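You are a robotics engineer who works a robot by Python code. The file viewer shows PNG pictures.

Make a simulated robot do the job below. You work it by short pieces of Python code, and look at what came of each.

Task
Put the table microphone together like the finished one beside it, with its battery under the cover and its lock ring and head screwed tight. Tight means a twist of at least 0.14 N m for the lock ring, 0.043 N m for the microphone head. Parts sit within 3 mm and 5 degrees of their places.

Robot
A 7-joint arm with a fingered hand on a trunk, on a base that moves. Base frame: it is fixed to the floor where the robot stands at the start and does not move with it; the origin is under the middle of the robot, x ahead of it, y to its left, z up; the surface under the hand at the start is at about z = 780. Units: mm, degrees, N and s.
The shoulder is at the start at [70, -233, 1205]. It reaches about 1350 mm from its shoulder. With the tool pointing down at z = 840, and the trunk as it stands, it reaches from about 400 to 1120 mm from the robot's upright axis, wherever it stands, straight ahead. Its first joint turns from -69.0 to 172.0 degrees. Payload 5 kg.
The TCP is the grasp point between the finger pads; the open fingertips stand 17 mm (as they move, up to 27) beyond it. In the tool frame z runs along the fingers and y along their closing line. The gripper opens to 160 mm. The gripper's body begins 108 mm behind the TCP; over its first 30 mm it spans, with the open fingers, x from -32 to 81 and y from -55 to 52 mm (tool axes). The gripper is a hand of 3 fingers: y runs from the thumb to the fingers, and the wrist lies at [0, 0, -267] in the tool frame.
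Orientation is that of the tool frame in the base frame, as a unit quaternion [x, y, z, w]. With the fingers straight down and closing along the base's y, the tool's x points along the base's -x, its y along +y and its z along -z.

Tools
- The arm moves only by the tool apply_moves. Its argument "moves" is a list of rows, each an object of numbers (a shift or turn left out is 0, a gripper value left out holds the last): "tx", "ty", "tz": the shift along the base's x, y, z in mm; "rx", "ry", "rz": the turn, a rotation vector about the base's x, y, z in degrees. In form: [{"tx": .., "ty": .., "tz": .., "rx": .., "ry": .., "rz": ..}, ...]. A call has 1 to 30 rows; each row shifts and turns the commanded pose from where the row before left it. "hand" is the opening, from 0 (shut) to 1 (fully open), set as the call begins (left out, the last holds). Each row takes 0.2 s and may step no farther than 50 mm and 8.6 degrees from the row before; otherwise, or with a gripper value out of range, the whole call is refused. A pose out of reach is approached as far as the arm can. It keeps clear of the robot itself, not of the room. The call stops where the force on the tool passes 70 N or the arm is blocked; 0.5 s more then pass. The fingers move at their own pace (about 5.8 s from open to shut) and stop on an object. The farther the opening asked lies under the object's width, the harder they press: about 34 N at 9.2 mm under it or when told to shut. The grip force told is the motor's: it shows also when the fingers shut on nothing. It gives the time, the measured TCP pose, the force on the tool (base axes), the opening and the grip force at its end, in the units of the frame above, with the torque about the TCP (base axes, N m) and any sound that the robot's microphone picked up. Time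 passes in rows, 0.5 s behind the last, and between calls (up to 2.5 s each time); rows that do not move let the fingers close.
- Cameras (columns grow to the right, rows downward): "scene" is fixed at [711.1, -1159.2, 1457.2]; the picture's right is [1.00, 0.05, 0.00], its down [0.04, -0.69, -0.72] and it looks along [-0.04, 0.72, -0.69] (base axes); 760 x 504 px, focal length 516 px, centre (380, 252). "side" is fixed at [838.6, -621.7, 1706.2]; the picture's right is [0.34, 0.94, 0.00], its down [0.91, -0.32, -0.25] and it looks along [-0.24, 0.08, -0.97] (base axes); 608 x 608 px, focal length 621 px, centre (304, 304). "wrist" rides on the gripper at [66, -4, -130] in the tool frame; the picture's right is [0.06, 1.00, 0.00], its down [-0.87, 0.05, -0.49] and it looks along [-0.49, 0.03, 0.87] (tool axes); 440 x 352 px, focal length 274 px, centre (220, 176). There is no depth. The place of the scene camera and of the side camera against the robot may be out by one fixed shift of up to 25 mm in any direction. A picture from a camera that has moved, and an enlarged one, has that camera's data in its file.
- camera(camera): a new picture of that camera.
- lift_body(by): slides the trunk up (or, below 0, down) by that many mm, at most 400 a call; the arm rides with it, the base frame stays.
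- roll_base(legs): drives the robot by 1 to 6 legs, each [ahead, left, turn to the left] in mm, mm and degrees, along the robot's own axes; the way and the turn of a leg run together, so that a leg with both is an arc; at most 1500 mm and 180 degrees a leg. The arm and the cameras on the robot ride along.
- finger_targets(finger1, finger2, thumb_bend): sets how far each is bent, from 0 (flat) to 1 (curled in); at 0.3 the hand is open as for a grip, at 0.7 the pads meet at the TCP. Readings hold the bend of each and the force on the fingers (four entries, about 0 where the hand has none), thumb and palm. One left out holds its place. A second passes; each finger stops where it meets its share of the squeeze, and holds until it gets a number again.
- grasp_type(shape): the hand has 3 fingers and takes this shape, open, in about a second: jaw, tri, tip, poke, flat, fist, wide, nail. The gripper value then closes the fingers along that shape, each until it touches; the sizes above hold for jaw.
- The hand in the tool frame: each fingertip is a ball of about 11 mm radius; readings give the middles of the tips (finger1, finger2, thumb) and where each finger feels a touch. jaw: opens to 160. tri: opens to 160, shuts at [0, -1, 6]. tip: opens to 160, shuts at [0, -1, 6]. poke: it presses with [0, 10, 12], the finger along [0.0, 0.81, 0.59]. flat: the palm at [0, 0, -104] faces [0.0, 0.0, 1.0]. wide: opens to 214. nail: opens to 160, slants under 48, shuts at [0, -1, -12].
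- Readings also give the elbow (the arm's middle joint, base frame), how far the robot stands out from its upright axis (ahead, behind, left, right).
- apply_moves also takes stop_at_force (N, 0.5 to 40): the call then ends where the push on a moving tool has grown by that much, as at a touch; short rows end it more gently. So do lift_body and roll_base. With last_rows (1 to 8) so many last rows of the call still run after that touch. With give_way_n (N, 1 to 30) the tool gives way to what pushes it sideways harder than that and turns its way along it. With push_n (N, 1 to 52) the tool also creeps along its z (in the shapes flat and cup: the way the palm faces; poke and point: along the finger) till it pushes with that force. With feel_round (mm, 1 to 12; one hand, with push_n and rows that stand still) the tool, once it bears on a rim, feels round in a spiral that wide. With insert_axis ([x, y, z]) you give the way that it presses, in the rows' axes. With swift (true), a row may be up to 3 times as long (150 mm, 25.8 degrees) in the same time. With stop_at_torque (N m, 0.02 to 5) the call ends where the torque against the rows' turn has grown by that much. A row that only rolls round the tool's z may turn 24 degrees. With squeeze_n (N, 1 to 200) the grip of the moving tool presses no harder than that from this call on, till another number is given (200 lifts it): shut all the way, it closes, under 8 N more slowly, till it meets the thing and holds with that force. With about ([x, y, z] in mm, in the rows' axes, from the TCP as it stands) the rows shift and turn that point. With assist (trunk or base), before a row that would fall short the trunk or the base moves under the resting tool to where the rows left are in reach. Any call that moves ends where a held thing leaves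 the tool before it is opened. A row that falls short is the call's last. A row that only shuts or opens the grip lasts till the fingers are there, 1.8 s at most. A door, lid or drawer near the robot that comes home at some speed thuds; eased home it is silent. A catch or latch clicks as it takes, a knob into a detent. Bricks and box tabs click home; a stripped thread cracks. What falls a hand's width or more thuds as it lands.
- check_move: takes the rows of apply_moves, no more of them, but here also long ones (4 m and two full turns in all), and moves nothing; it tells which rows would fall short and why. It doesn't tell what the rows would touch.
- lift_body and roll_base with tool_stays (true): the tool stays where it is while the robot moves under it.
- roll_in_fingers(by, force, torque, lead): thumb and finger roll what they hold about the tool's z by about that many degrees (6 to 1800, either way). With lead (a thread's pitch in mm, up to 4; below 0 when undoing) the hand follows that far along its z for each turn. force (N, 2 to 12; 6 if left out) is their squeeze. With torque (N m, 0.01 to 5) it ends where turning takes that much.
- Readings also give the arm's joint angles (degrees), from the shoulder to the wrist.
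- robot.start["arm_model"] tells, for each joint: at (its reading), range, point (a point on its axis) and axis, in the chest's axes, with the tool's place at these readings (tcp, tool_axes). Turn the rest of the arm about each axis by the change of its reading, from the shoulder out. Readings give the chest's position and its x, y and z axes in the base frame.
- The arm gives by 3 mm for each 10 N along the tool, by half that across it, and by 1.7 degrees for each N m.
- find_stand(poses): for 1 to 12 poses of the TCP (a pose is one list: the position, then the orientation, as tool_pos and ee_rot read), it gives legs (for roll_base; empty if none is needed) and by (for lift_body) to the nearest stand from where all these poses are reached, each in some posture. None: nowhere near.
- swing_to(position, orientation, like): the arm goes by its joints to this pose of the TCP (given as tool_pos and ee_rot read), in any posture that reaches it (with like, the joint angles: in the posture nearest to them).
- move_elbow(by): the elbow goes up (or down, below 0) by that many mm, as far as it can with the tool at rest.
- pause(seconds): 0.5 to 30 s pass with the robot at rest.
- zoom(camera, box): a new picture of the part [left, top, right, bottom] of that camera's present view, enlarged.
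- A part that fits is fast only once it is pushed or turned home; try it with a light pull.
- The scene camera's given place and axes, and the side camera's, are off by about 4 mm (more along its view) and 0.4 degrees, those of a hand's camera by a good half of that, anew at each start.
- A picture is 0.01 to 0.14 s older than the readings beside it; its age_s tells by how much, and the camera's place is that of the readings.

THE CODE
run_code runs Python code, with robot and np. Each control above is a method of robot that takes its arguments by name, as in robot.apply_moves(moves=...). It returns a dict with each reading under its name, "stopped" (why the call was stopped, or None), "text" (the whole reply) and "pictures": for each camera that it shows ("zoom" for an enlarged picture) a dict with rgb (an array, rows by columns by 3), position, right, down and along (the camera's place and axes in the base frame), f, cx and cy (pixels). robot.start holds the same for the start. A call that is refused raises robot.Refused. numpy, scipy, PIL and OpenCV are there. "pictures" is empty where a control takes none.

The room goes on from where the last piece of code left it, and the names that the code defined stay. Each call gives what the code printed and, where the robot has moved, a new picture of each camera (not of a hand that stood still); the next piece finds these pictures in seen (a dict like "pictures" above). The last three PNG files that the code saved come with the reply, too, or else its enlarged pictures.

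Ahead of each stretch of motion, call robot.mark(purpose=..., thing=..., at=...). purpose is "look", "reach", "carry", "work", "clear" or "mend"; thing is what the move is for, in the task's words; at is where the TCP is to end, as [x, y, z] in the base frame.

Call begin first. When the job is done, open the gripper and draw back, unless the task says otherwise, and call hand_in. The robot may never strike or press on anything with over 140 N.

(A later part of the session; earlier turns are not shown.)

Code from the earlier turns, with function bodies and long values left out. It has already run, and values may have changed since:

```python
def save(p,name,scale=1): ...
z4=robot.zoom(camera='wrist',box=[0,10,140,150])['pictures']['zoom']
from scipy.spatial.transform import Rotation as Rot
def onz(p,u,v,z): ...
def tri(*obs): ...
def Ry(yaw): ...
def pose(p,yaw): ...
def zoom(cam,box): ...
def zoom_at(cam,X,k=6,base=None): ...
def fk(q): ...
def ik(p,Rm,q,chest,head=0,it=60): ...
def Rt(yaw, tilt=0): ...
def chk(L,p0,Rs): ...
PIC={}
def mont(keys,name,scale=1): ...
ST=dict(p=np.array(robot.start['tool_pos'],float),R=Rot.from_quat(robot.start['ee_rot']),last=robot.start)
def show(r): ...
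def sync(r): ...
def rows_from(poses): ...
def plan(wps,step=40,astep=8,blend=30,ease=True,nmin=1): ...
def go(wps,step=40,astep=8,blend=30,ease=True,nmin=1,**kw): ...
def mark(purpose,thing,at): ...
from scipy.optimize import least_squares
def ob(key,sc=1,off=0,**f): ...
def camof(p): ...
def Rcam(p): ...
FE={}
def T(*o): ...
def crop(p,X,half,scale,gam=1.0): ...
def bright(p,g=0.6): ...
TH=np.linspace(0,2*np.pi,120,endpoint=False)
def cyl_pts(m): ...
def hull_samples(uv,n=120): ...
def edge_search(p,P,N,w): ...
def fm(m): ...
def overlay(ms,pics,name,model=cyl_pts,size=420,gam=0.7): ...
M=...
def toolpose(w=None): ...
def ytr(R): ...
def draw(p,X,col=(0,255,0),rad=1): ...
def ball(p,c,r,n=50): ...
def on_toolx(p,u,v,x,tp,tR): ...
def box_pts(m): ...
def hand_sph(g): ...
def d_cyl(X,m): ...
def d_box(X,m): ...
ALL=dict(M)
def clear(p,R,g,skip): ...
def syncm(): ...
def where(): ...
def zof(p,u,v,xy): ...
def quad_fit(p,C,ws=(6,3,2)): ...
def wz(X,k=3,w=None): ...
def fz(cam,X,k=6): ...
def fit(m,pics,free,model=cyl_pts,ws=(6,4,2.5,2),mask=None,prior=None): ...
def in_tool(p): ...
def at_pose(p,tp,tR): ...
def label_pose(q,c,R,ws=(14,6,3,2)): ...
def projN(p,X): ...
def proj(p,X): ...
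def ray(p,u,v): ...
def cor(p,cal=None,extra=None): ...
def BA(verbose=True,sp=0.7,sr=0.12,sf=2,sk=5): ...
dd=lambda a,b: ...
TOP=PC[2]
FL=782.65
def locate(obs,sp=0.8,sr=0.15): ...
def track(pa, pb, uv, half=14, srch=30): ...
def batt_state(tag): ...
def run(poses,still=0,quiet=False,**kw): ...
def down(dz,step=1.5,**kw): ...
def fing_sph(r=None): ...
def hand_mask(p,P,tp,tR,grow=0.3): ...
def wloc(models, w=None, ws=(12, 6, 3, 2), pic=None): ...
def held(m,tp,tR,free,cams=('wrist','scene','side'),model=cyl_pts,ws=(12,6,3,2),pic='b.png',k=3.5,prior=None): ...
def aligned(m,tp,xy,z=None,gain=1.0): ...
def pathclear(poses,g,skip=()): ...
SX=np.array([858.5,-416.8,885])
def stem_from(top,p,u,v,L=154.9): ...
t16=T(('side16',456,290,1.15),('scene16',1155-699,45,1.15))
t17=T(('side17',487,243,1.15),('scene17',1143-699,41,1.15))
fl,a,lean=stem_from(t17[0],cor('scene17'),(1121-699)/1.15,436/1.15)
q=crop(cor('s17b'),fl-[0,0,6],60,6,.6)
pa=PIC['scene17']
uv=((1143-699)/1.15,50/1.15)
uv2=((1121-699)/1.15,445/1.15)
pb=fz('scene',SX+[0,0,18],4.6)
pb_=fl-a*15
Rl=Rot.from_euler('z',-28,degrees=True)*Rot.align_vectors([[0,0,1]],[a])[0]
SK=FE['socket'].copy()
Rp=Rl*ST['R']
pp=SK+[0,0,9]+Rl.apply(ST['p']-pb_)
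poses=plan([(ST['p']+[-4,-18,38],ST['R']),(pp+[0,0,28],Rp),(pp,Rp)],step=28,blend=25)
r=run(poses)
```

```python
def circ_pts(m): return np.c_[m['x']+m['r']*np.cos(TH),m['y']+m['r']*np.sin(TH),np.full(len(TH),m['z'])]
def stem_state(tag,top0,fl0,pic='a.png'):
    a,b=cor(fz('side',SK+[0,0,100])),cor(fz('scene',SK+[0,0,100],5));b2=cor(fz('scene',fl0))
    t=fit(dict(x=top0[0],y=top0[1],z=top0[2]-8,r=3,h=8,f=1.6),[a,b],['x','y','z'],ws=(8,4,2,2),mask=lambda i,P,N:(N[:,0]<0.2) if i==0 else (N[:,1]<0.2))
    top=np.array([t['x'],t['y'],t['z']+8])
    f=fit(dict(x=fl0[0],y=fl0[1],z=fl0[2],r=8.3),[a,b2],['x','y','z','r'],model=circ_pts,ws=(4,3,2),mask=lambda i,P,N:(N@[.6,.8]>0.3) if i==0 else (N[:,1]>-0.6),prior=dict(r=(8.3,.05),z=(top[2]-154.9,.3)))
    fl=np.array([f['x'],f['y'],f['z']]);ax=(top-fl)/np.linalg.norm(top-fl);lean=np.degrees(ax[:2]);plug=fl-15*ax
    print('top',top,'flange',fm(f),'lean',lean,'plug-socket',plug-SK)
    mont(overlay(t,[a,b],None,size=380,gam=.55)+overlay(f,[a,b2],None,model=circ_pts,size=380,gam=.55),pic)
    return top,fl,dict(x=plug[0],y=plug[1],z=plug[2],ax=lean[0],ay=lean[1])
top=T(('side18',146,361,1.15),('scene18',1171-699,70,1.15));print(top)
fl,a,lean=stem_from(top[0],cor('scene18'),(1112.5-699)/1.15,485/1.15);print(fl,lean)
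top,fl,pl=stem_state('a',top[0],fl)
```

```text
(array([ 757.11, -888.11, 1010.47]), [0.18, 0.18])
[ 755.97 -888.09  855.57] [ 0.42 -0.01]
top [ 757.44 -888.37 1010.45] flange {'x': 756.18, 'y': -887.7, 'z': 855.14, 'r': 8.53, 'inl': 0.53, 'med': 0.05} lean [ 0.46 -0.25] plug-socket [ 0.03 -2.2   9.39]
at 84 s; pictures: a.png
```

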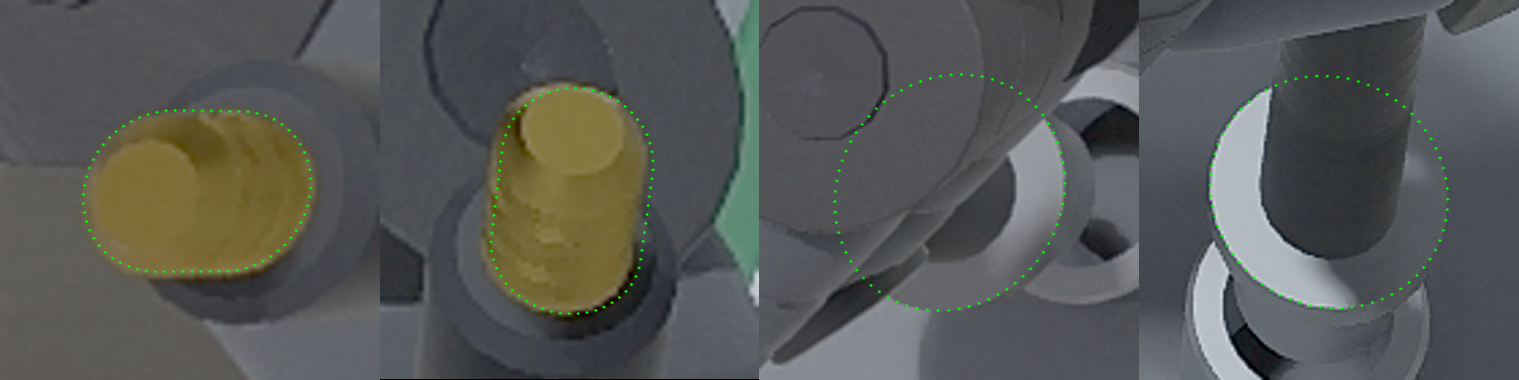

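```python
ST['p']=np.array([755.8,-886.8,940]);d=np.array([0,2.1,-7.2])
r=run([(ST['p']+d*.5,ST['R']),(ST['p']+d,ST['R'])])
top,fl,pl=stem_state('a',top+d,fl+d)
e=np.array([SK[0]-pl['x'],SK[1]-pl['y'],0])
if np.linalg.norm(e)<0.9:
    mark('work','gooseneck stem',ST['p']-[0,0,14])
    r=run([(ST['p']+e-[0,0,z],ST['R']) for z in np.arange(0.4,24,1.5)],stop_at_force=14)
```

```text
pos [755.7, -884.4, 931.8] yaw,tilt,roll [-21.1   73.43   8.47] cmd [ 755.8 -884.7  932.8] {'stopped': None, 'time_s': 85.2, 'wrist_force': [-0.2, -0.1, -0.4], 'torque': [-0.03, -0.02, -0.03], 'finger_gap': 4.9, 'finger_force': 25.3, 'shape': 'jaw', 'bend': [0.69, 0.7, 0.69], 'finger forces': [12.2, 10.1, 0.0, 0.1, 22.3, 0.0], 'fingertips': [[14.6, 12.3, 5.7], [-14.7, 11.5, 5.6], [-0.3, -13.4, 3.5]], 'touch': [[14.3, 4.9, 6.2], [-13.6, 4.5, 1.4], [1.7, -4.0, 3.1]], 'joint angles': [-8.4, 108.3, -38.1, 98.8, 27.5, -16.5, 19.9], "joints allow a turn about the tool's z of": [160.0, -220.0]}
top [ 757.38 -885.9  1002.44] flange {'x': 756.17, 'y': -885.34, 'z': 847.27, 'r': 8.53, 'inl': 0.52, 'med': 0.14} lean [ 0.45 -0.21] plug-socket [0.02 0.15 1.52]
pos [754.8, -884.9, 917.4] yaw,tilt,roll [-21.56  73.57   8.85] cmd [ 755.78 -884.85  917.4 ] {'stopped': "stopped in row 16: the force on the tool changed by as much as was asked; the commanded pose now lies on the row's line, as far along as the tool got", 'time_s': 88.9, 'wrist_force': [-1.6, 1.6, 1.8], 'torque': [0.02, 0.02, -0.03], 'finger_gap': 4.9, 'finger_force': 25.0, 'shape': 'jaw', 'bend': [0.7, 0.7, 0.69], 'finger forces': [13.5, 10.5, 0.0, 0.1, 23.3, 0.0], 'fingertips': [[14.9, 11.3, 5.0], [-14.7, 11.5, 5.6], [-0.3, -13.4, 3.5]], 'touch': [[15.1, 4.9, 5.6], [-14.1, 4.6, 1.5], [0.3, -4.1, 2.2]], 'joint angles': [-8.7, 106.5, -37.7, 98.1, 27.8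, -16.4, 18.5], "joints allow a turn about the tool's z of": [160.0, -220.0], 'heard': 'snap', 'stopped in row 16': "the force on the tool changed by as much as was asked; the commanded pose now lies on the row's line, as far along as the tool got"}
at 89 s; pictures: scene, wrist, side, a.png
```

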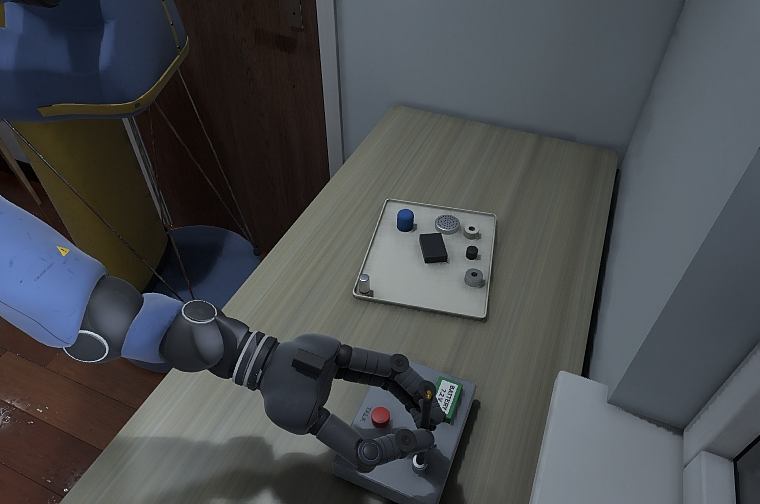

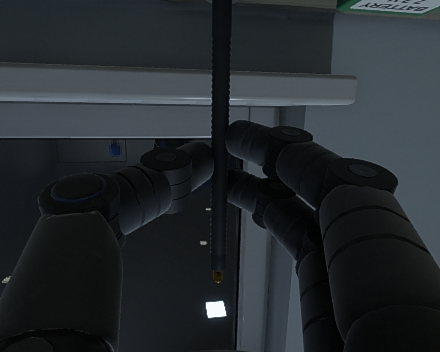

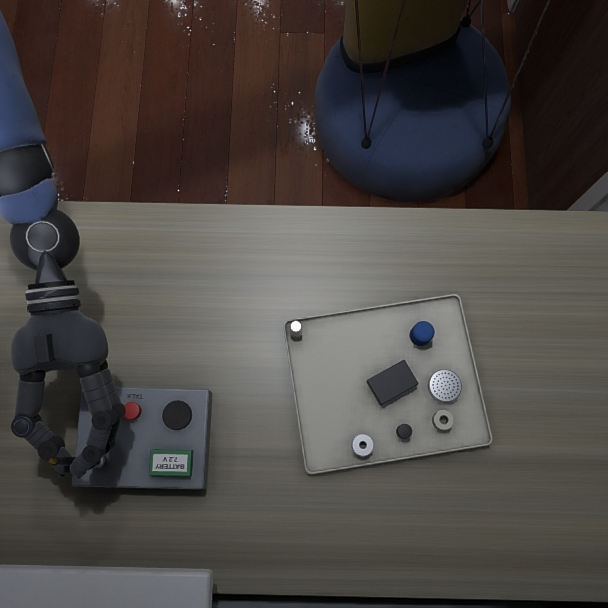

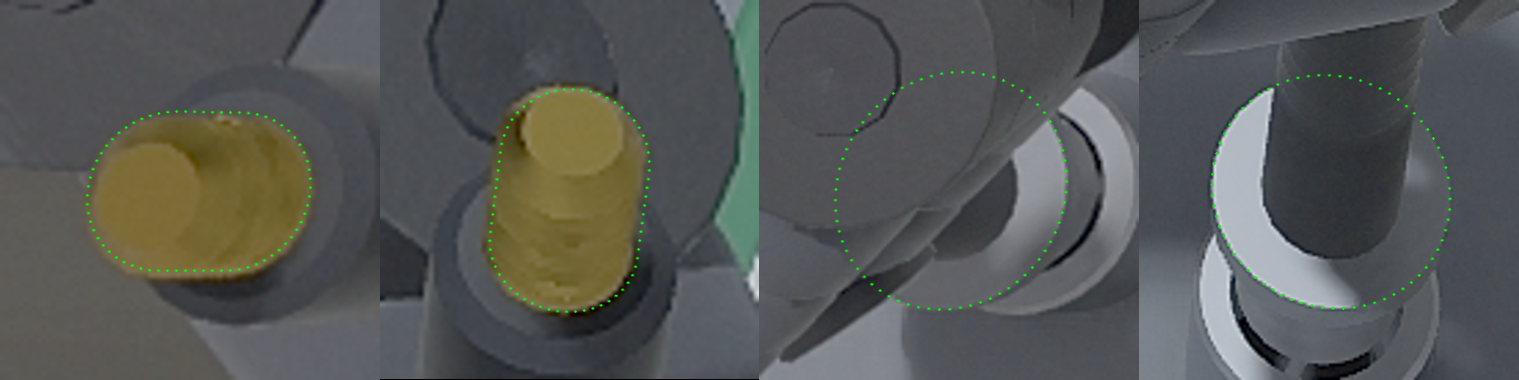

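```python
r=run([(ST['p']+[0,0,z],ST['R']) for z in(1.2,2.4)],still=3)
top,fl,pl=stem_state('a',np.array([756.5,-885.5,988.9]),np.array([756.05,-885.4,833.7]))
# finished microphone: heights over its housing
fr=tri((cor(z4),65,144),(cor('fin1'),282/1.8,274/1.8));fk_=tri((cor(z4),78.5,257.5),(cor('fin1'),505.5/1.8,309/1.8));fc=tri((cor(z4),165,107),(cor('fin1'),231/1.8,100/1.8));print('fin ring',fr,'knob',fk_,'corner',fc)
def hand_sph(g):
    S=[]
    def seg(a,b,n=5):
        for t in np.linspace(0,1,n): S.append(np.array(a)*(1-t)+np.array(b)*t)
    for x in(-15,15):
        a=[x,g/2+10.5,6,11];b=[x,g/2+28,-9,13];c=[x,50+g/4,-49,14];d=[x,40,-105,14];seg(a,b);seg(b,c);seg(c,d)
    a=[0,-g/2-11.6,5,12];b=[0,-g/2-22.5,-15,14];c=[0,-54-g/4,-50,16];d=[0,-40,-105,16];seg(a,b);seg(b,c);seg(c,d)
    for y in(-25,0,25): seg([0,y,-138,35],[0,y,-165,35],3);seg([-22,y,-114,10],[22,y,-114,10],3)
    seg([0,0,-190,40],[0,0,-267,45]);seg([35,-4,-130,18],[70,-4,-135,20]);seg([-40,0,-133,11],[-40,0,-150,11],3)
    return np.array(S)
TH_=26;UP=np.array([-np.sin(np.radians(TH_))*.948,np.sin(np.radians(TH_))*.319,-np.cos(np.radians(TH_))])
QR=Rot.align_vectors([[0,0,-1]],[UP])[0]
def Rr(yaw): return Rt(yaw)*QR
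CR=np.array([7.5,0.2,5.2])
m=M['ring'];rc=np.array([m['x'],m['y'],FL+14.5])
print([(y,)+clear(rc-Rr(y).apply(CR),Rr(y),35,['ring','floor']) for y in range(-50,41,10)])
ALL['u_stem']=dict(x=SK[0],y=SK[1],z=TOP,r=5,h=173)
sc_=np.array([SK[0],SK[1],TOP+17])
print([(y,)+clear(sc_-Rr(y).apply(CR),Rr(y),35,['u_sock','unit']) for y in range(-150,121,30)])
def chkp(poses): return robot.check_move(moves=rows_from(poses))['text'].split('\n')[0]
for y0 in(40,60,80,100):
    print(y0,chkp([(ST['p']+[-60,30,10],ST['R']),(rc-Rr(-20).apply(CR),Rr(-20)),(sc_+[0,0,185]-Rr(y0).apply(CR),Rr(y0))]+[(sc_-Rr(y).apply(CR),Rr(y)) for y in range(y0,-181,-20)]))
```

```text
pos [754.6, -885.0, 917.6] yaw,tilt,roll [-21.5   73.24   8.86] cmd [ 755.78 -884.85  919.8 ] {'stopped': None, 'time_s': 90.0, 'wrist_force': [0.0, 1.5, -1.5], 'mean force': [-0.15, 1.55, -1.11], 'torque': [-0.01, 0.04, 0.0], 'finger_gap': 4.9, 'finger_force': 25.2, 'shape': 'jaw', 'bend': [0.69, 0.7, 0.69], 'finger forces': [13.2, 10.8, 0.0, 0.0, 22.5, 0.1], 'fingertips': [[14.9, 11.3, 5.0], [-14.7, 11.5, 5.6], [-0.3, -13.4, 3.5]], 'touch': [[14.9, 5.0, 5.5], [-14.1, 4.6, 1.0], [0.5, -4.2, 2.9]], 'joint angles': [-8.6, 106.8, -37.9, 98.2, 27.6, -16.3, 18.8], "joints allow a turn about the tool's z of": [160.0, -220.0]}
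top [ 756.36 -885.72  989.04] flange {'x': 756.2, 'y': -885.48, 'z': 833.9, 'r': 8.61, 'inl': 0.51, 'med': 0.4} lean [ 0.06 -0.09] plug-socket [  0.15  -0.03 -11.86]
fin ring (array([  559.44, -1051.89,   832.96]), [0.15, 0.15]) knob (array([  627.26, -1068.84,   824.41]), [0.81, 0.81]) corner (array([  540.77, -1007.13,   805.3 ]), [0.25, 0.25])
[(-50, 5, 'rim2'), (-40, 7, 'knob'), (-30, 3, 'knob'), (-20, 2, 'knob'), (-10, 3, 'knob'), (0, 4, 'rim2'), (10, 0, 'rim2'), (20, -3, 'rim2'), (30, -5, 'rim2'), (40, -5, 'rim2')]
[(-150, 9, 'u_stem'), (-120, 9, 'u_stem'), (-90, 9, 'u_stem'), (-60, 9, 'u_stem'), (-30, 9, 'u_stem'), (0, 9, 'u_stem'), (30, 9, 'u_stem'), (60, 9, 'u_stem'), (90, 9, 'u_stem'), (120, 9, 'u_stem')]
40 would fall short: row 15 (row 15: joint 3, 5 at its end (1 is at the shoulder); short by 3.0 mm and 20.0 degrees; another posture of the arm reaches the last pose; with assist the robot looks for a place from which the rows are in reach)
60 would fall short: row 15, 16 (row 15: joint 1, 2, 7 at its end (1 is at the shoulder); short by 1.0 mm and 6.0 degrees; another posture of the arm reaches the last pose; with assist the robot looks for a place from which the rows are in reach)
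80 would fall short: row 4, 5, 16, 17 (row 4: joint 1 at its end (1 is at the shoulder); short by 47.0 mm and 0.0 degrees; another posture of the arm reaches the last pose; with assist the robot looks for a place from which the rows are in reach)
100 would fall short: row 4, 5, 6, 17, 18 (row 4: joint 1 at its end (1 is at the shoulder); short by 105.0 mm and 0.0 degrees; another posture of the arm reaches the last pose; with assist the robot looks for a place from which the rows are in reach)
at 90 s; pictures: scene, wrist, side, a.png
```

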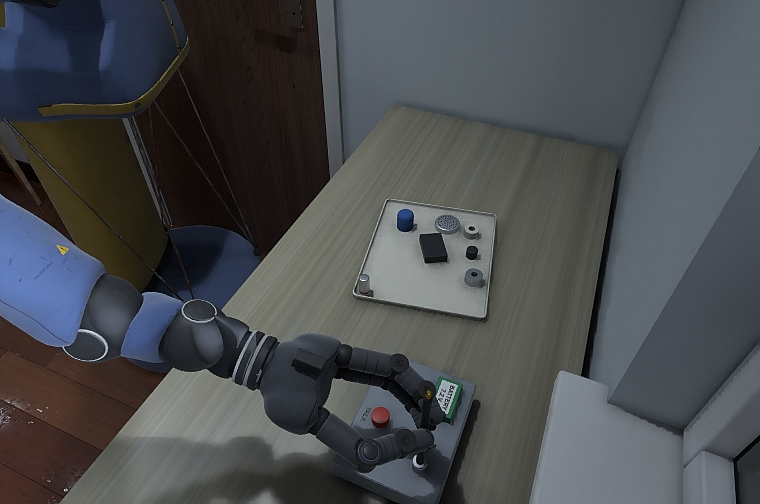

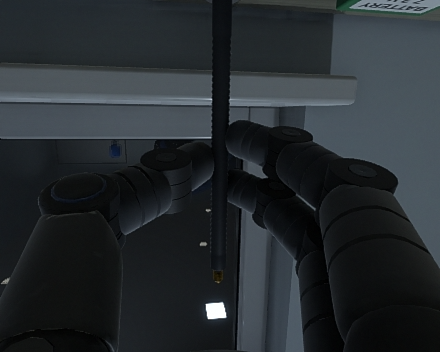

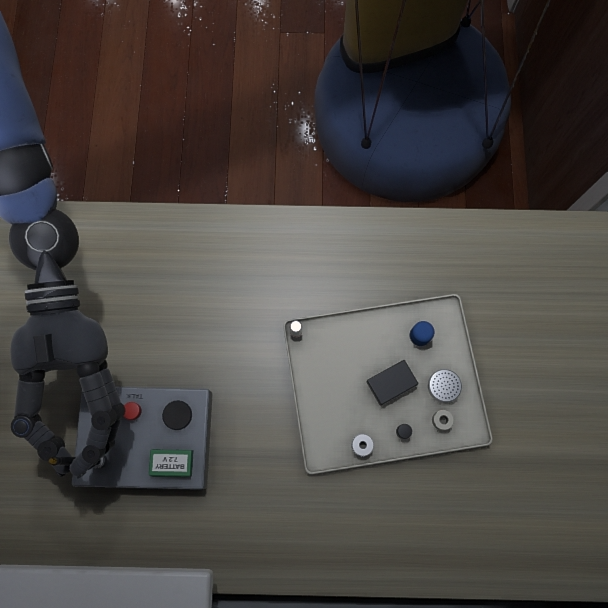

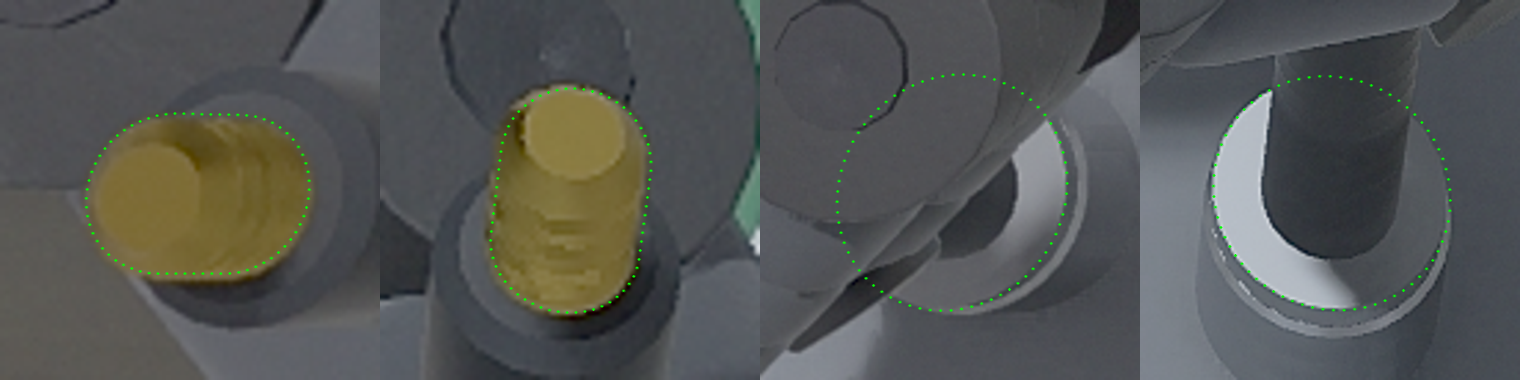

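```python
r=run([(ST['p']+[0,0,1.6],ST['R'])],still=3)
assert r['mean force'][2]<-2
STEMTOP=np.array([756.2,-885.55,989.0])
ST['p']=np.array([755.0,-885.6,920.3]);p=ST['p'];zt=ST['R'].apply([0,0,1]);Rg=Rr(-40);gr=rc-Rg.apply(CR)
poses=[(p-[0,0,1.5],ST['R'])]*2+plan([(p-zt*60,ST['R']),(gr+[-45,-90,110],Rr(-36)),(gr+[0,0,60],Rg),(gr+[0,0,22],Rg)],step=30,blend=22)
pc=pathclear(poses,35);print(len(poses),pc);print(chkp(poses[:30]))
assert min(c[0] for c in pc)>=5
mark('reach','lock ring',gr)
r=run(poses,hand=35/160,squeeze_n=20)
tp,tR=where()
PIC['w19']=wz(rc,3);PIC['side19']=fz('side',rc);PIC['scene19']=fz('scene',rc)
mont([bright(PIC['w19']),bright(PIC['side19']),bright(PIC['scene19'])],'a.png',.87)
```

```text
pos [754.6, -885.1, 917.8] yaw,tilt,roll [-21.5   73.24   8.86] cmd [ 755.78 -884.85  921.4 ] {'stopped': None, 'time_s': 90.9, 'wrist_force': [0.4, 1.7, -6.0], 'mean force': [0.24, 2.47, -4.74], 'torque': [0.0, 0.04, -0.02], 'finger_gap': 4.8, 'finger_force': 25.3, 'shape': 'jaw', 'bend': [0.69, 0.7, 0.69], 'finger forces': [13.2, 10.8, 0.0, 0.1, 22.2, 0.1], 'fingertips': [[14.9, 11.3, 5.0], [-14.7, 11.5, 5.6], [-0.3, -13.4, 3.5]], 'touch': [[14.4, 5.5, 6.1], [-14.1, 4.6, 0.4], [1.3, -4.0, 3.0]], 'joint angles': [-8.5, 106.9, -37.9, 98.3, 27.6, -16.3, 18.8], "joints allow a turn about the tool's z of": [160.0, -220.0]}
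20 [(12, 'u_stem'), (12, 'u_stem'), (11, 'u_stem'), (21, 'u_stem'), (37, 'u_stem'), (31, 'u_stem'), (37, 'u_stem'), (56, 'u_stem'), (77, 'u_stem'), (80, 'u_batt'), (79, 'u_batt'), (87, 'u_batt'), (99, 'unit'), (105, 'rim3'), (84, 'ring'), (68, 'ring'), (54, 'ring'), (35, 'ring'), (18, 'ring'), (12, 'ring')]
every row is in reach
pos [855.2, -542.1, 827.8] yaw,tilt,roll [-42.03  24.44   8.89] cmd [ 856.35 -541.84  826.91] {'stopped': None, 'time_s': 95.3, 'wrist_force': [0.8, 0.7, 0.8], 'torque': [0.01, -0.02, 0.03], 'finger_gap': 35.9, 'finger_force': 0.1, 'shape': 'jaw', 'bend': [0.61, 0.61, 0.61], 'finger forces': [0.0, 0.1, 0.0, 0.1, 0.0, 0.0], 'fingertips': [[15.4, 27.8, 5.5], [-15.8, 28.0, 5.7], [0.0, -29.1, 5.1]], 'joint angles': [-50.7, 136.5, 17.6, 101.8, -34.7, -5.7, 89.3], "joints allow a turn about the tool's z of": [90.0, -260.0]}
settled [ 855.31 -542.4   827.6 ] [-41.92  24.59   8.86]
at 95 s; pictures: scene, wrist, side, a.png
```

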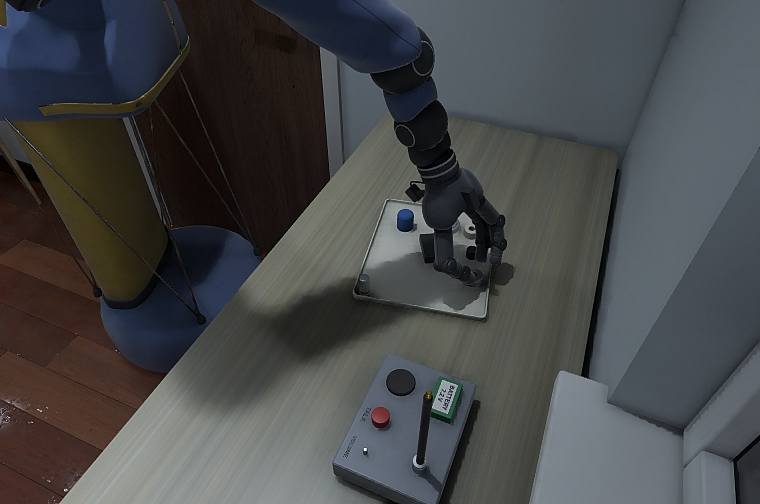

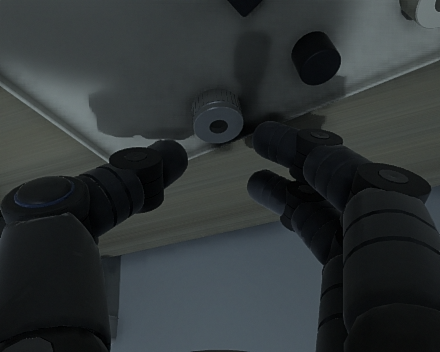

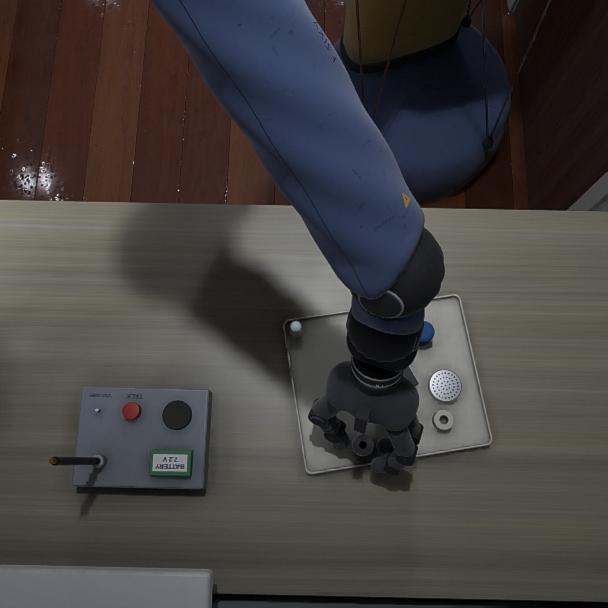

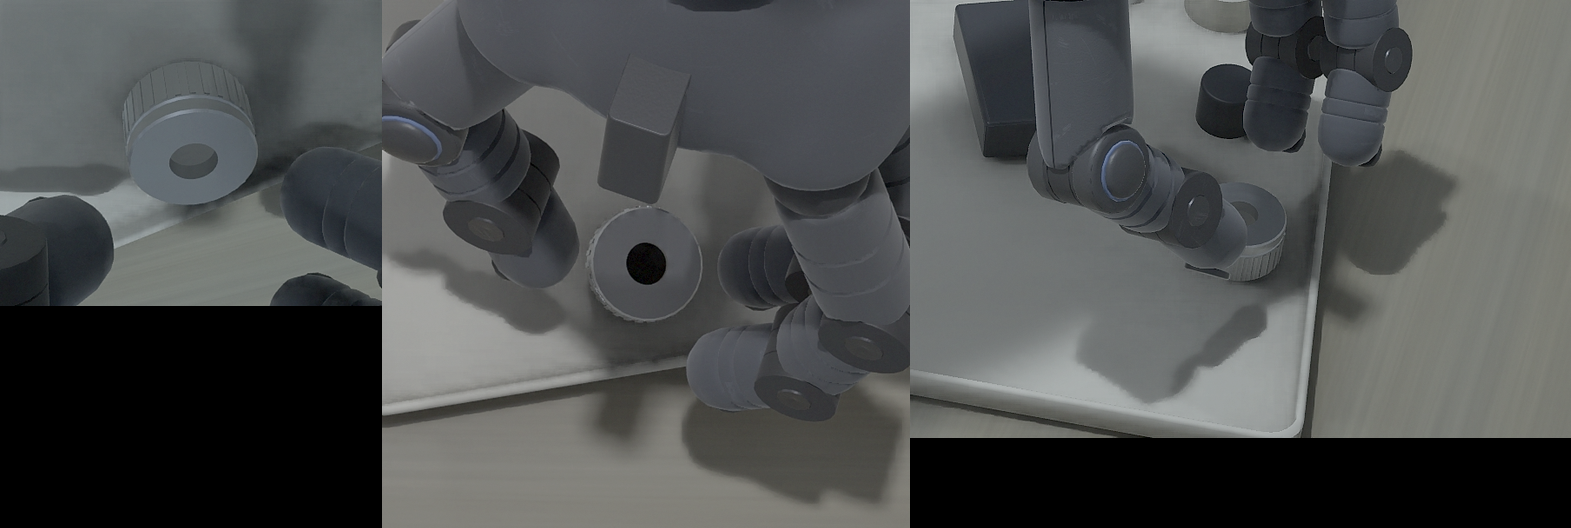

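```python
hole=fit(dict(x=FE['ring'][0],y=FE['ring'][1],z=FE['ring'][2],r=5.5),['side19'],['x','y','r'],model=circ_pts,ws=(4,2));print(fm(hole))
tp,tR=wloc([cyl_pts(M['knob']),circ_pts(hole),cyl_pts(dict(M['ring'],z=FL,h=17))],seen['wrist'],pic='b.png')
ST['p']=tp;ST['R']=tR
poses=[(gr+[0,0,z],Rg) for z in(19,15,11,7.5,4.5,2.5,1,-.5,-2,-3.5)]
r=run(poses,stop_at_force=3)
tp,tR=wloc([cyl_pts(M['knob']),circ_pts(hole),cyl_pts(dict(M['ring'],z=FL,h=17))])
print('tips',tR.apply(np.array(r['fingertips']))+tp-[hole['x'],hole['y'],FL])
PIC['w20']=wz(rc,3);PIC['side20']=fz('side',rc);PIC['scene20']=fz('scene',rc)
mont([bright(PIC['w20']),bright(PIC['side20']),bright(PIC['scene20'])],'a.png',.87)
```

```text
{'x': 853.48, 'y': -538.07, 'z': np.float64(799.61), 'r': 5.43, 'inl': 1.0, 'med': 0.24}
wloc [-0.07 -0.73 -0.24  0.24  1.08 -0.04] med 0.47 n [np.int64(60), np.int64(59), np.int64(51)] -> [ 855.76 -542.85  827.01] [-41.72  23.63   8.26]
pos [856.3, -540.4, 808.2] yaw,tilt,roll [-42.12  25.3    9.25] cmd [ 856.35 -541.84  808.2 ] {'stopped': "stopped in row 8: the force on the tool changed by as much as was asked; the commanded pose now lies on the row's line, as far along as the tool got", 'time_s': 97.4, 'wrist_force': [0.1, 0.8, 2.4], 'torque': [-0.04, 0.03, 0.01], 'finger_gap': 34.9, 'finger_force': 0.0, 'shape': 'jaw', 'bend': [0.61, 0.61, 0.62], 'finger forces': [0.0, 0.1, 0.0, 0.1, 1.6, 0.1], 'fingertips': [[15.4, 27.8, 5.5], [-15.8, 28.0, 5.7], [0.0, -29.1, 5.1]], 'touch': [None, None, [7.2, -32.0, 19.1]], 'joint angles': [-52.7, 136.5, 17.9, 101.7, -33.3, -8.1, 89.5], "joints allow a turn about the tool's z of": [90.0, -260.0], 'stopped in row 8': "the force on the tool changed by as much as was asked; the commanded pose now lies on the row's line, as far along as the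 tool got"}
wloc [ 0.2   0.29 -0.36  0.09  0.95  0.12] med 0.32 n [np.int64(60), np.int64(60), np.int64(49)] -> [ 857.03 -541.02  807.63] [-41.84  24.72   8.72]
tips [[ 12.39  27.13  17.44]
 [ 33.71   8.35  30.33]
 [-12.17 -26.44  16.4 ]]
at 97 s; pictures: scene, wrist, side, b.png, a.png
```

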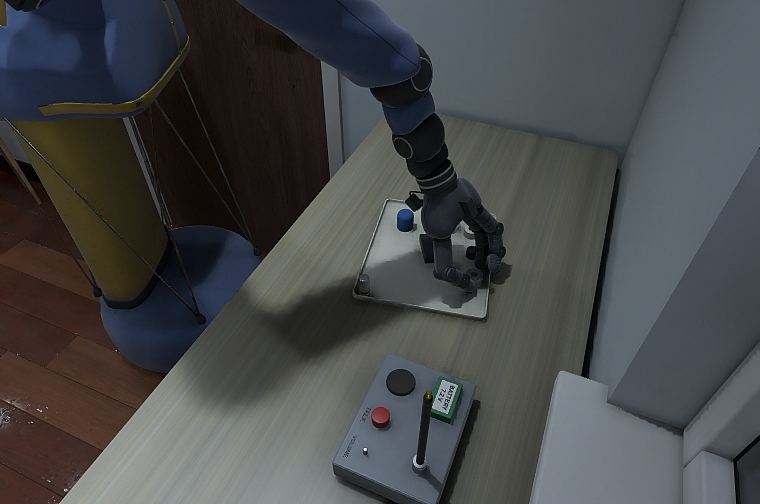

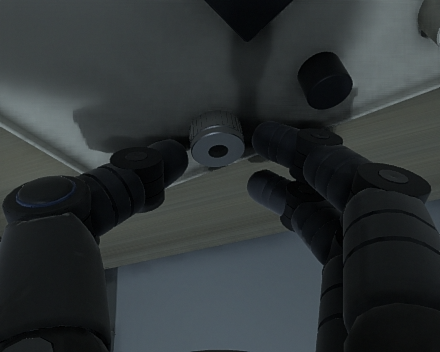

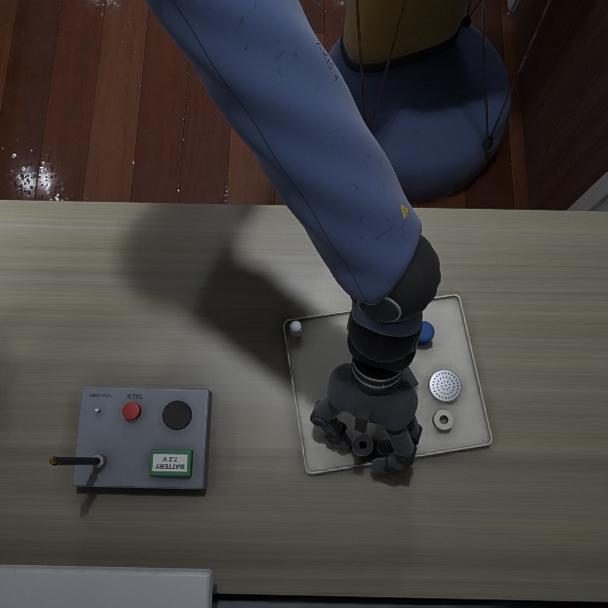

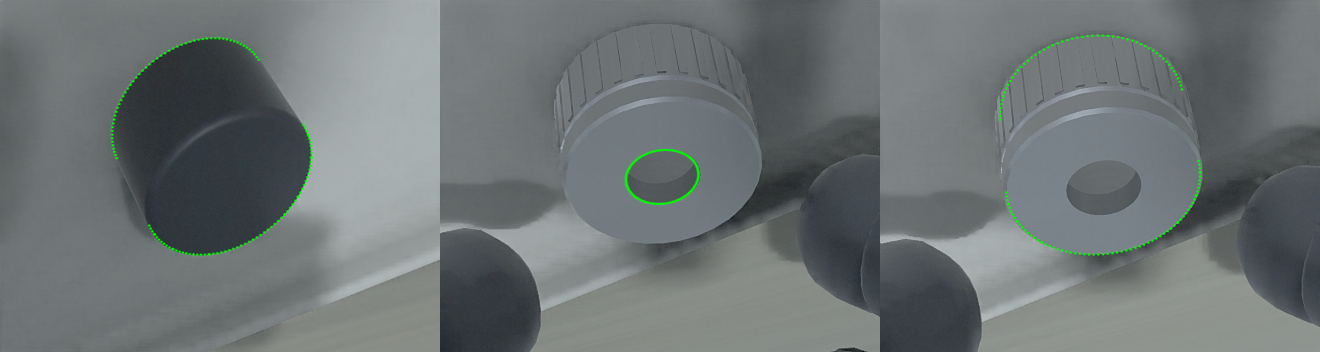

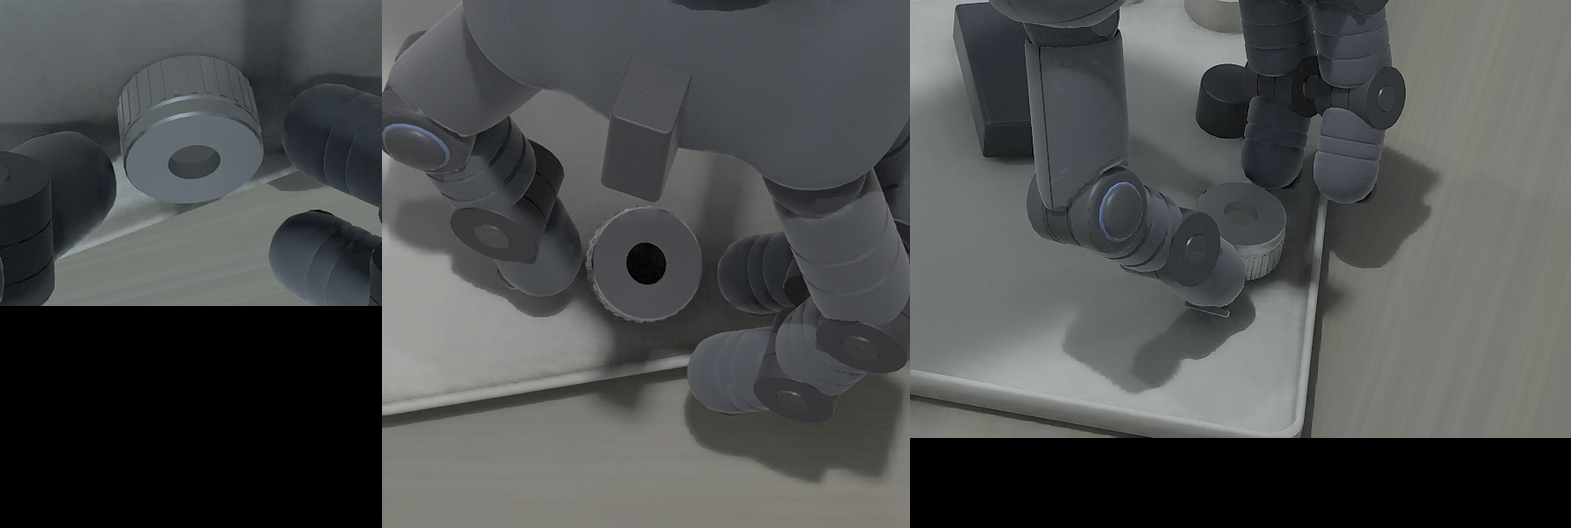

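```python
r=robot.finger_targets(finger1=0.67,thumb_bend=0.67);ST['last']=r;show(r)
PIC['w21']=wz(rc,3);PIC['side21']=fz('side',rc);PIC['scene21']=fz('scene',rc)
mont([bright(PIC['w21']),bright(PIC['side21']),bright(PIC['scene21'])],'a.png',.87)
```

```text
pos [857.9, -540.0, 808.9] yaw,tilt,roll [-42.12  25.3    9.25] cmd [ 856.35 -541.84  808.2 ] {'stopped': None, 'time_s': 98.5, 'wrist_force': [-0.1, 0.1, 3.9], 'mean force': [-0.43, -0.09, 2.04], 'torque': [-0.02, 0.04, -0.01], 'finger_gap': 30.7, 'finger_force': 9.2, 'shape': 'fingers', 'bend': [0.65, 0.61, 0.66], 'finger forces': [7.4, 0.1, 0.0, 0.0, 11.0, 0.0], 'fingertips': [[14.7, 19.7, 7.4], [-15.8, 28.0, 5.7], [-0.4, -23.4, 6.9]], 'touch': [[12.5, 11.9, 6.8], None, [4.7, -18.6, 12.2]], 'joint angles': [-52.6, 136.5, 17.9, 101.7, -33.4, -8.1, 89.5]}
at 99 s; pictures: scene, wrist, side, a.png
```

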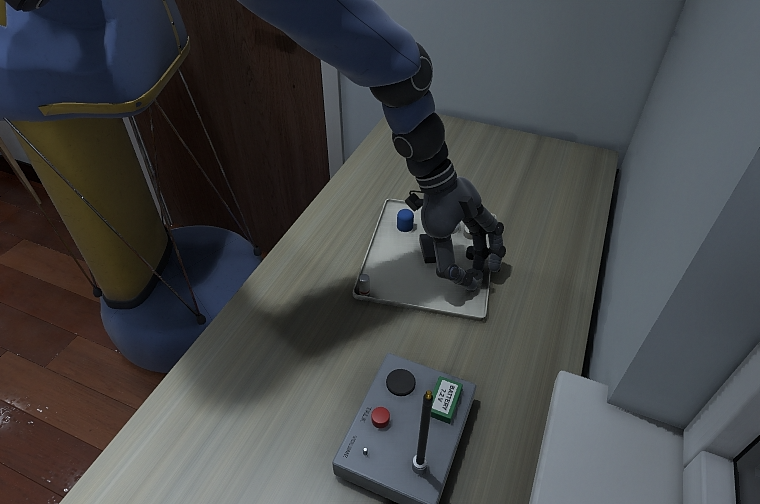

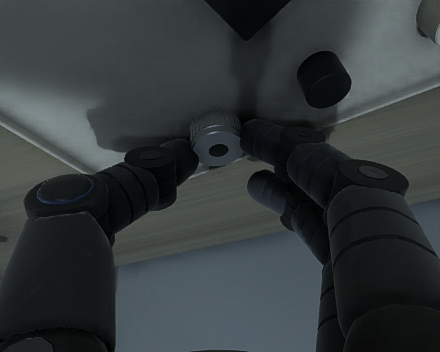

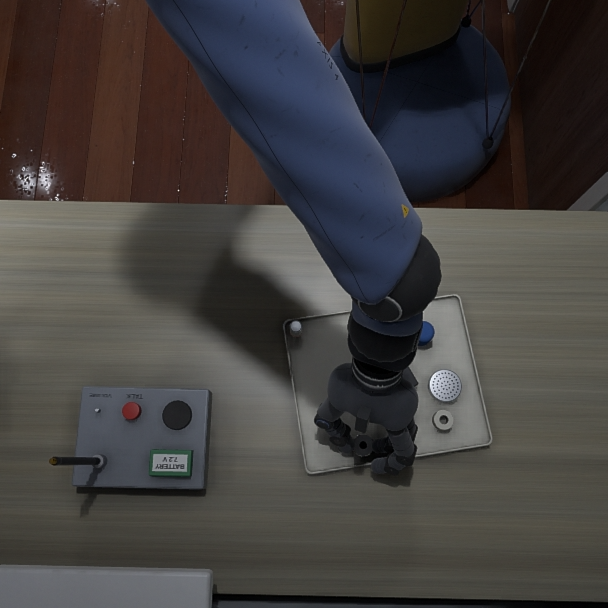

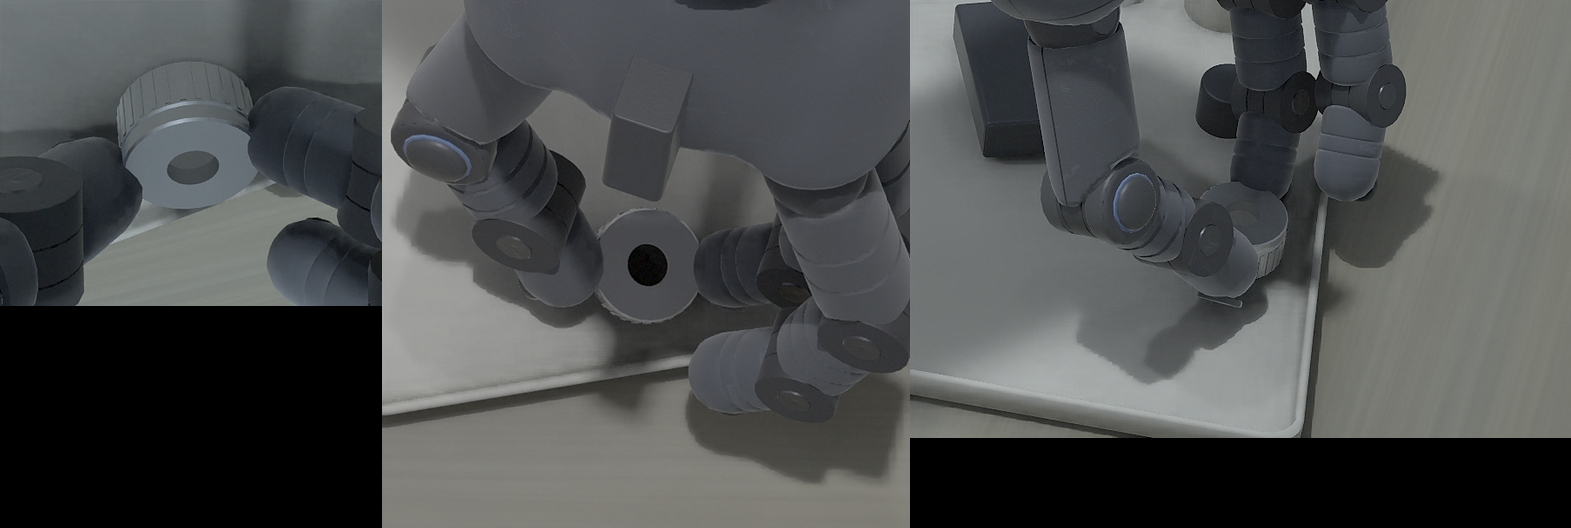

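```python
ST['p']=np.array([856.9,-540.7,807.0]);ST['R']=Rot.from_rotvec(0.5*(Rot.from_quat(r['ee_rot'])*tR.inv()).as_rotvec())*tR
mark('carry','lock ring',np.array([SK[0],SK[1],840])-Rr(50).apply(CR))
r=run([(ST['p']+[0,0,z],ST['R']) for z in(2,6,13,22,32)])
tp,tR=where()
rc2=rc+[0,0,31]
PIC['w22']=wz(rc2,4);PIC['side22']=fz('side',rc2);PIC['scene22']=fz('scene',rc2)
mont([bright(PIC['w22']),bright(PIC['side22']),bright(PIC['scene22'])],'a.png',.87)
```

```text
pos [855.9, -540.3, 839.4] yaw,tilt,roll [-42.16  25.36   9.41] cmd [ 856.9 -540.7  839. ] {'stopped': None, 'time_s': 100.0, 'wrist_force': [0.4, -0.5, -0.2], 'torque': [0.0, -0.02, 0.03], 'finger_gap': 30.6, 'finger_force': 6.9, 'shape': 'fingers', 'bend': [0.66, 0.61, 0.66], 'finger forces': [7.4, 0.0, 0.1, 0.0, 7.3, 0.1], 'fingertips': [[14.7, 18.2, 5.3], [-15.8, 28.0, 5.7], [-0.3, -24.8, 7.9]], 'touch': [[12.7, 10.7, 7.3], None, [2.1, -15.9, 6.9]], 'joint angles': [-49.5, 136.1, 17.8, 102.6, -35.2, -6.5, 89.4], "joints allow a turn about the tool's z of": [90.0, -260.0]}
settled [ 856.41 -540.5   841.45] [-42.06  25.57   9.39]
at 100 s; pictures: scene, wrist, side, a.png
```

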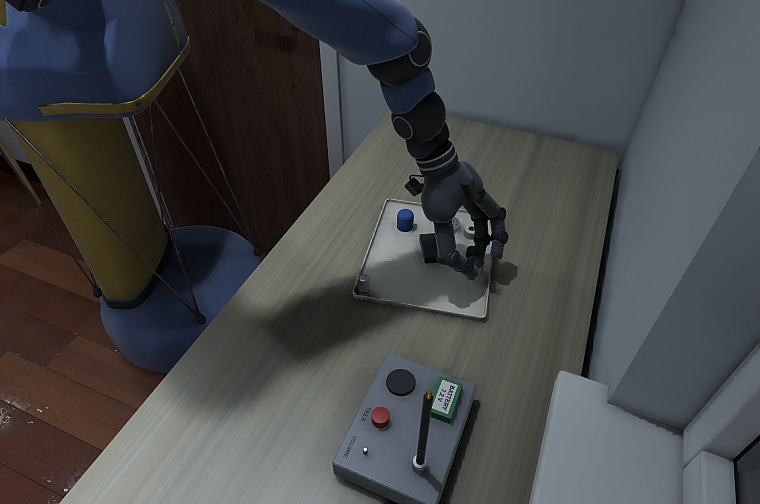

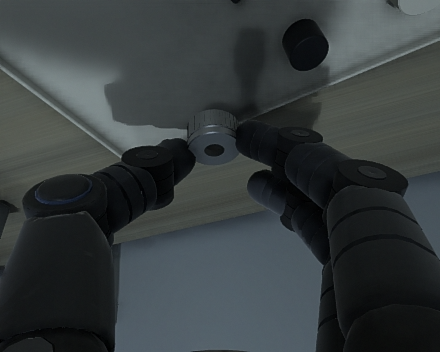

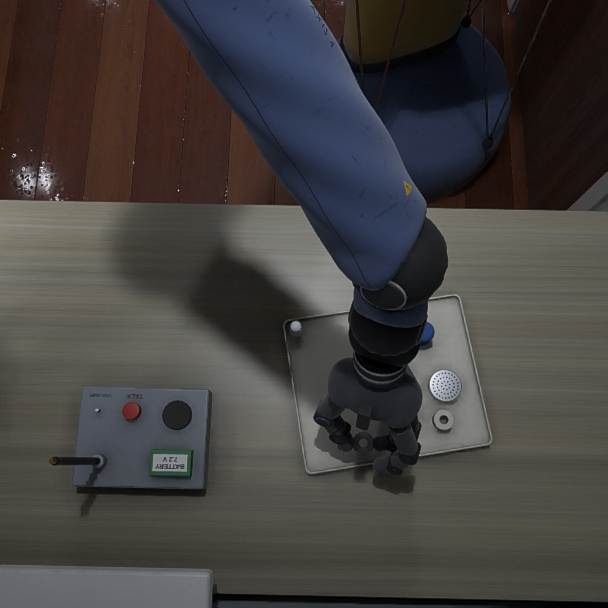

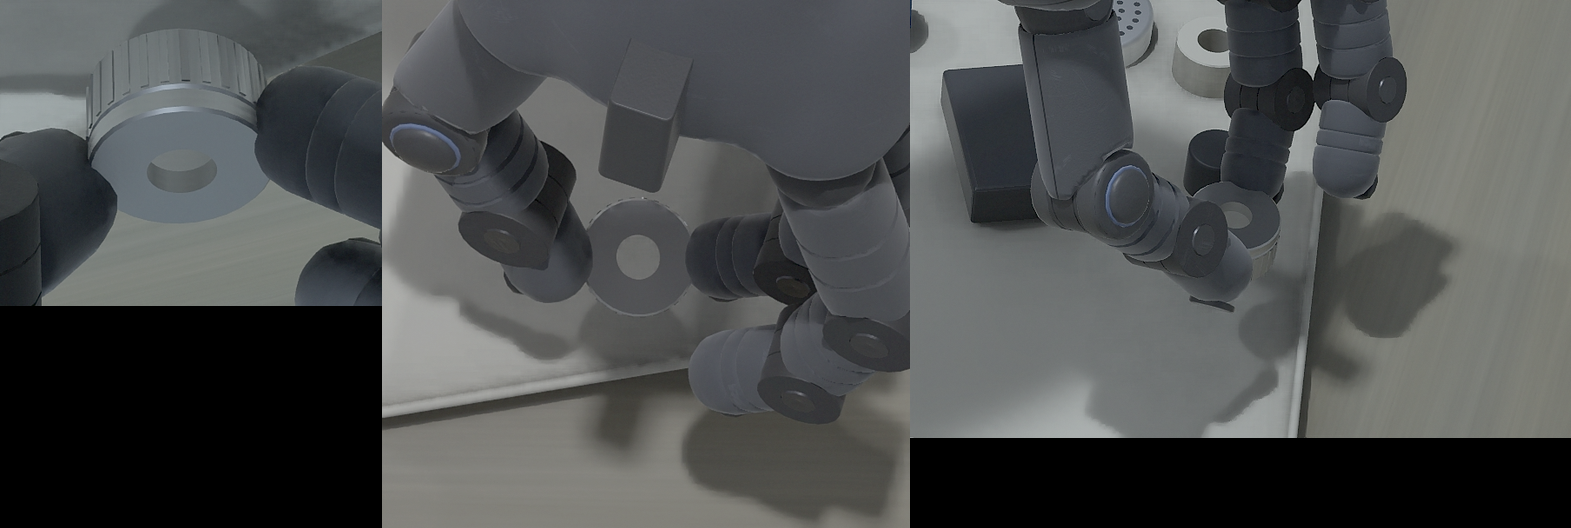

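```python
def circ_pts(m):
    a=np.array([np.tan(np.radians(m.get('ax',0))),np.tan(np.radians(m.get('ay',0))),1.]);a/=np.linalg.norm(a)
    e1=np.cross([0,1,0],a);e1/=np.linalg.norm(e1);e2=np.cross(a,e1)
    return np.array([m['x'],m['y'],m['z']])+m['r']*(np.outer(np.cos(TH),e1)+np.outer(np.sin(TH),e2))
def fitN(m,items,free,ws=(5,3,2,1.5),prior=None):
    # items: (picture or function of m giving one, model, mask)
    m=dict(m);G=lambda p,m:p(m) if callable(p) else p
    for w in ws:
        data=[]
        for p,model,mask in items:
            q=G(p,m);P,N=hull_samples(projN(q,model(m)),80);E,wt=edge_search(q,P,N,w)
            data.append((p,model,E,N,wt*(mask(q,P,N) if mask else 1)))
        x0=np.array([m.get(k,0) for k in free],float)
        def res(x):
            mm=dict(m);mm.update(zip(free,x0+x))
            r=[wt*((projN(G(p,mm),model(mm))@N.T).max(0)-(E*N).sum(1)) for p,model,E,N,wt in data]
            if prior: r.append(np.array([(mm[k]-a)/b for k,(a,b) in prior.items()]))
            return np.concatenate(r+[x*0.01])
        s=least_squares(res,x0*0,loss='soft_l1',f_scale=0.5);s=least_squares(res,s.x,loss='cauchy',f_scale=0.8);m.update(zip(free,map(float,x0+s.x)))
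    f_=s.fun[:-len(free)];m['med']=float(np.median(abs(f_[f_!=0])));return m
print(fm(fit(dict(hole,r=13.9),['sd_c'],['x','y','r'],model=circ_pts,ws=(3,2))),fm(fit(dict(hole),['sd_c'],['x','y','r'],model=circ_pts,ws=(3,2))))
RH,RO=5.45,13.85
def shifted(q):
    edge_search(q,np.array([[9.,9]]),np.array([[1.,0]]),2)
    return lambda m:dict(q,position=q['position']+[m.get('dx',0),m.get('dy',0),m.get('dz',0)])
def ring_fit(m,pw,pf,tp,tR,ws=(5,3,2,1.5),pic='b.png',extra=None):
    ps=([shifted(pw)] if pw is not None else [])+pf
    mk=lambda q,P,N:hand_mask(q,P,tp,tR)*(extra(q,P,N) if extra else 1)
    items=[(p,(lambda rr:lambda m:circ_pts(dict(m,r=rr)))(rr),mk) for p in ps for rr in(RH,RO)]
    m=fitN(m,items,['x','y','z','ax','ay','dx','dy','dz'],ws,prior=dict(dx=(0,1),dy=(0,1),dz=(0,1)));print('ring',fm(m))
    overlay([dict(m,r=RH),dict(m,r=RO)],[p(m) if callable(p) else p for p in ps],pic,model=circ_pts,size=500,gam=.55);return m
pw=at_pose(PIC['w22'],ST['p'],tR)
X=tri((pw,182/.87,170/.87),(cor('side22'),(638.5-382)/.87,257/.87),(cor('scene22'),(1236-910)/.87,215/.87));print(X)
rm=ring_fit(dict(x=X[0][0],y=X[0][1],z=X[0][2],ax=1,ay=-6),pw,[cor('side22'),cor('scene22')],ST['p'],tR,ws=(7,5,3,2,1.5))
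```

```text
{'x': 853.52, 'y': -537.93, 'z': np.float64(799.61), 'r': 14.51, 'inl': 1.0, 'med': 0.11} {'x': 853.56, 'y': -537.99, 'z': np.float64(799.61), 'r': 5.5, 'inl': 1.0, 'med': 0.15}
(array([ 851.34, -539.08,  830.69]), [0.3, 0.49, 0.36])
ring {'x': 851.4, 'y': -539.65, 'z': 831.44, 'ax': -0.51, 'ay': -4.24, 'dx': 3.16, 'dy': -2.7, 'dz': -2.49, 'med': 0.26}
at 100 s; pictures: b.png
```

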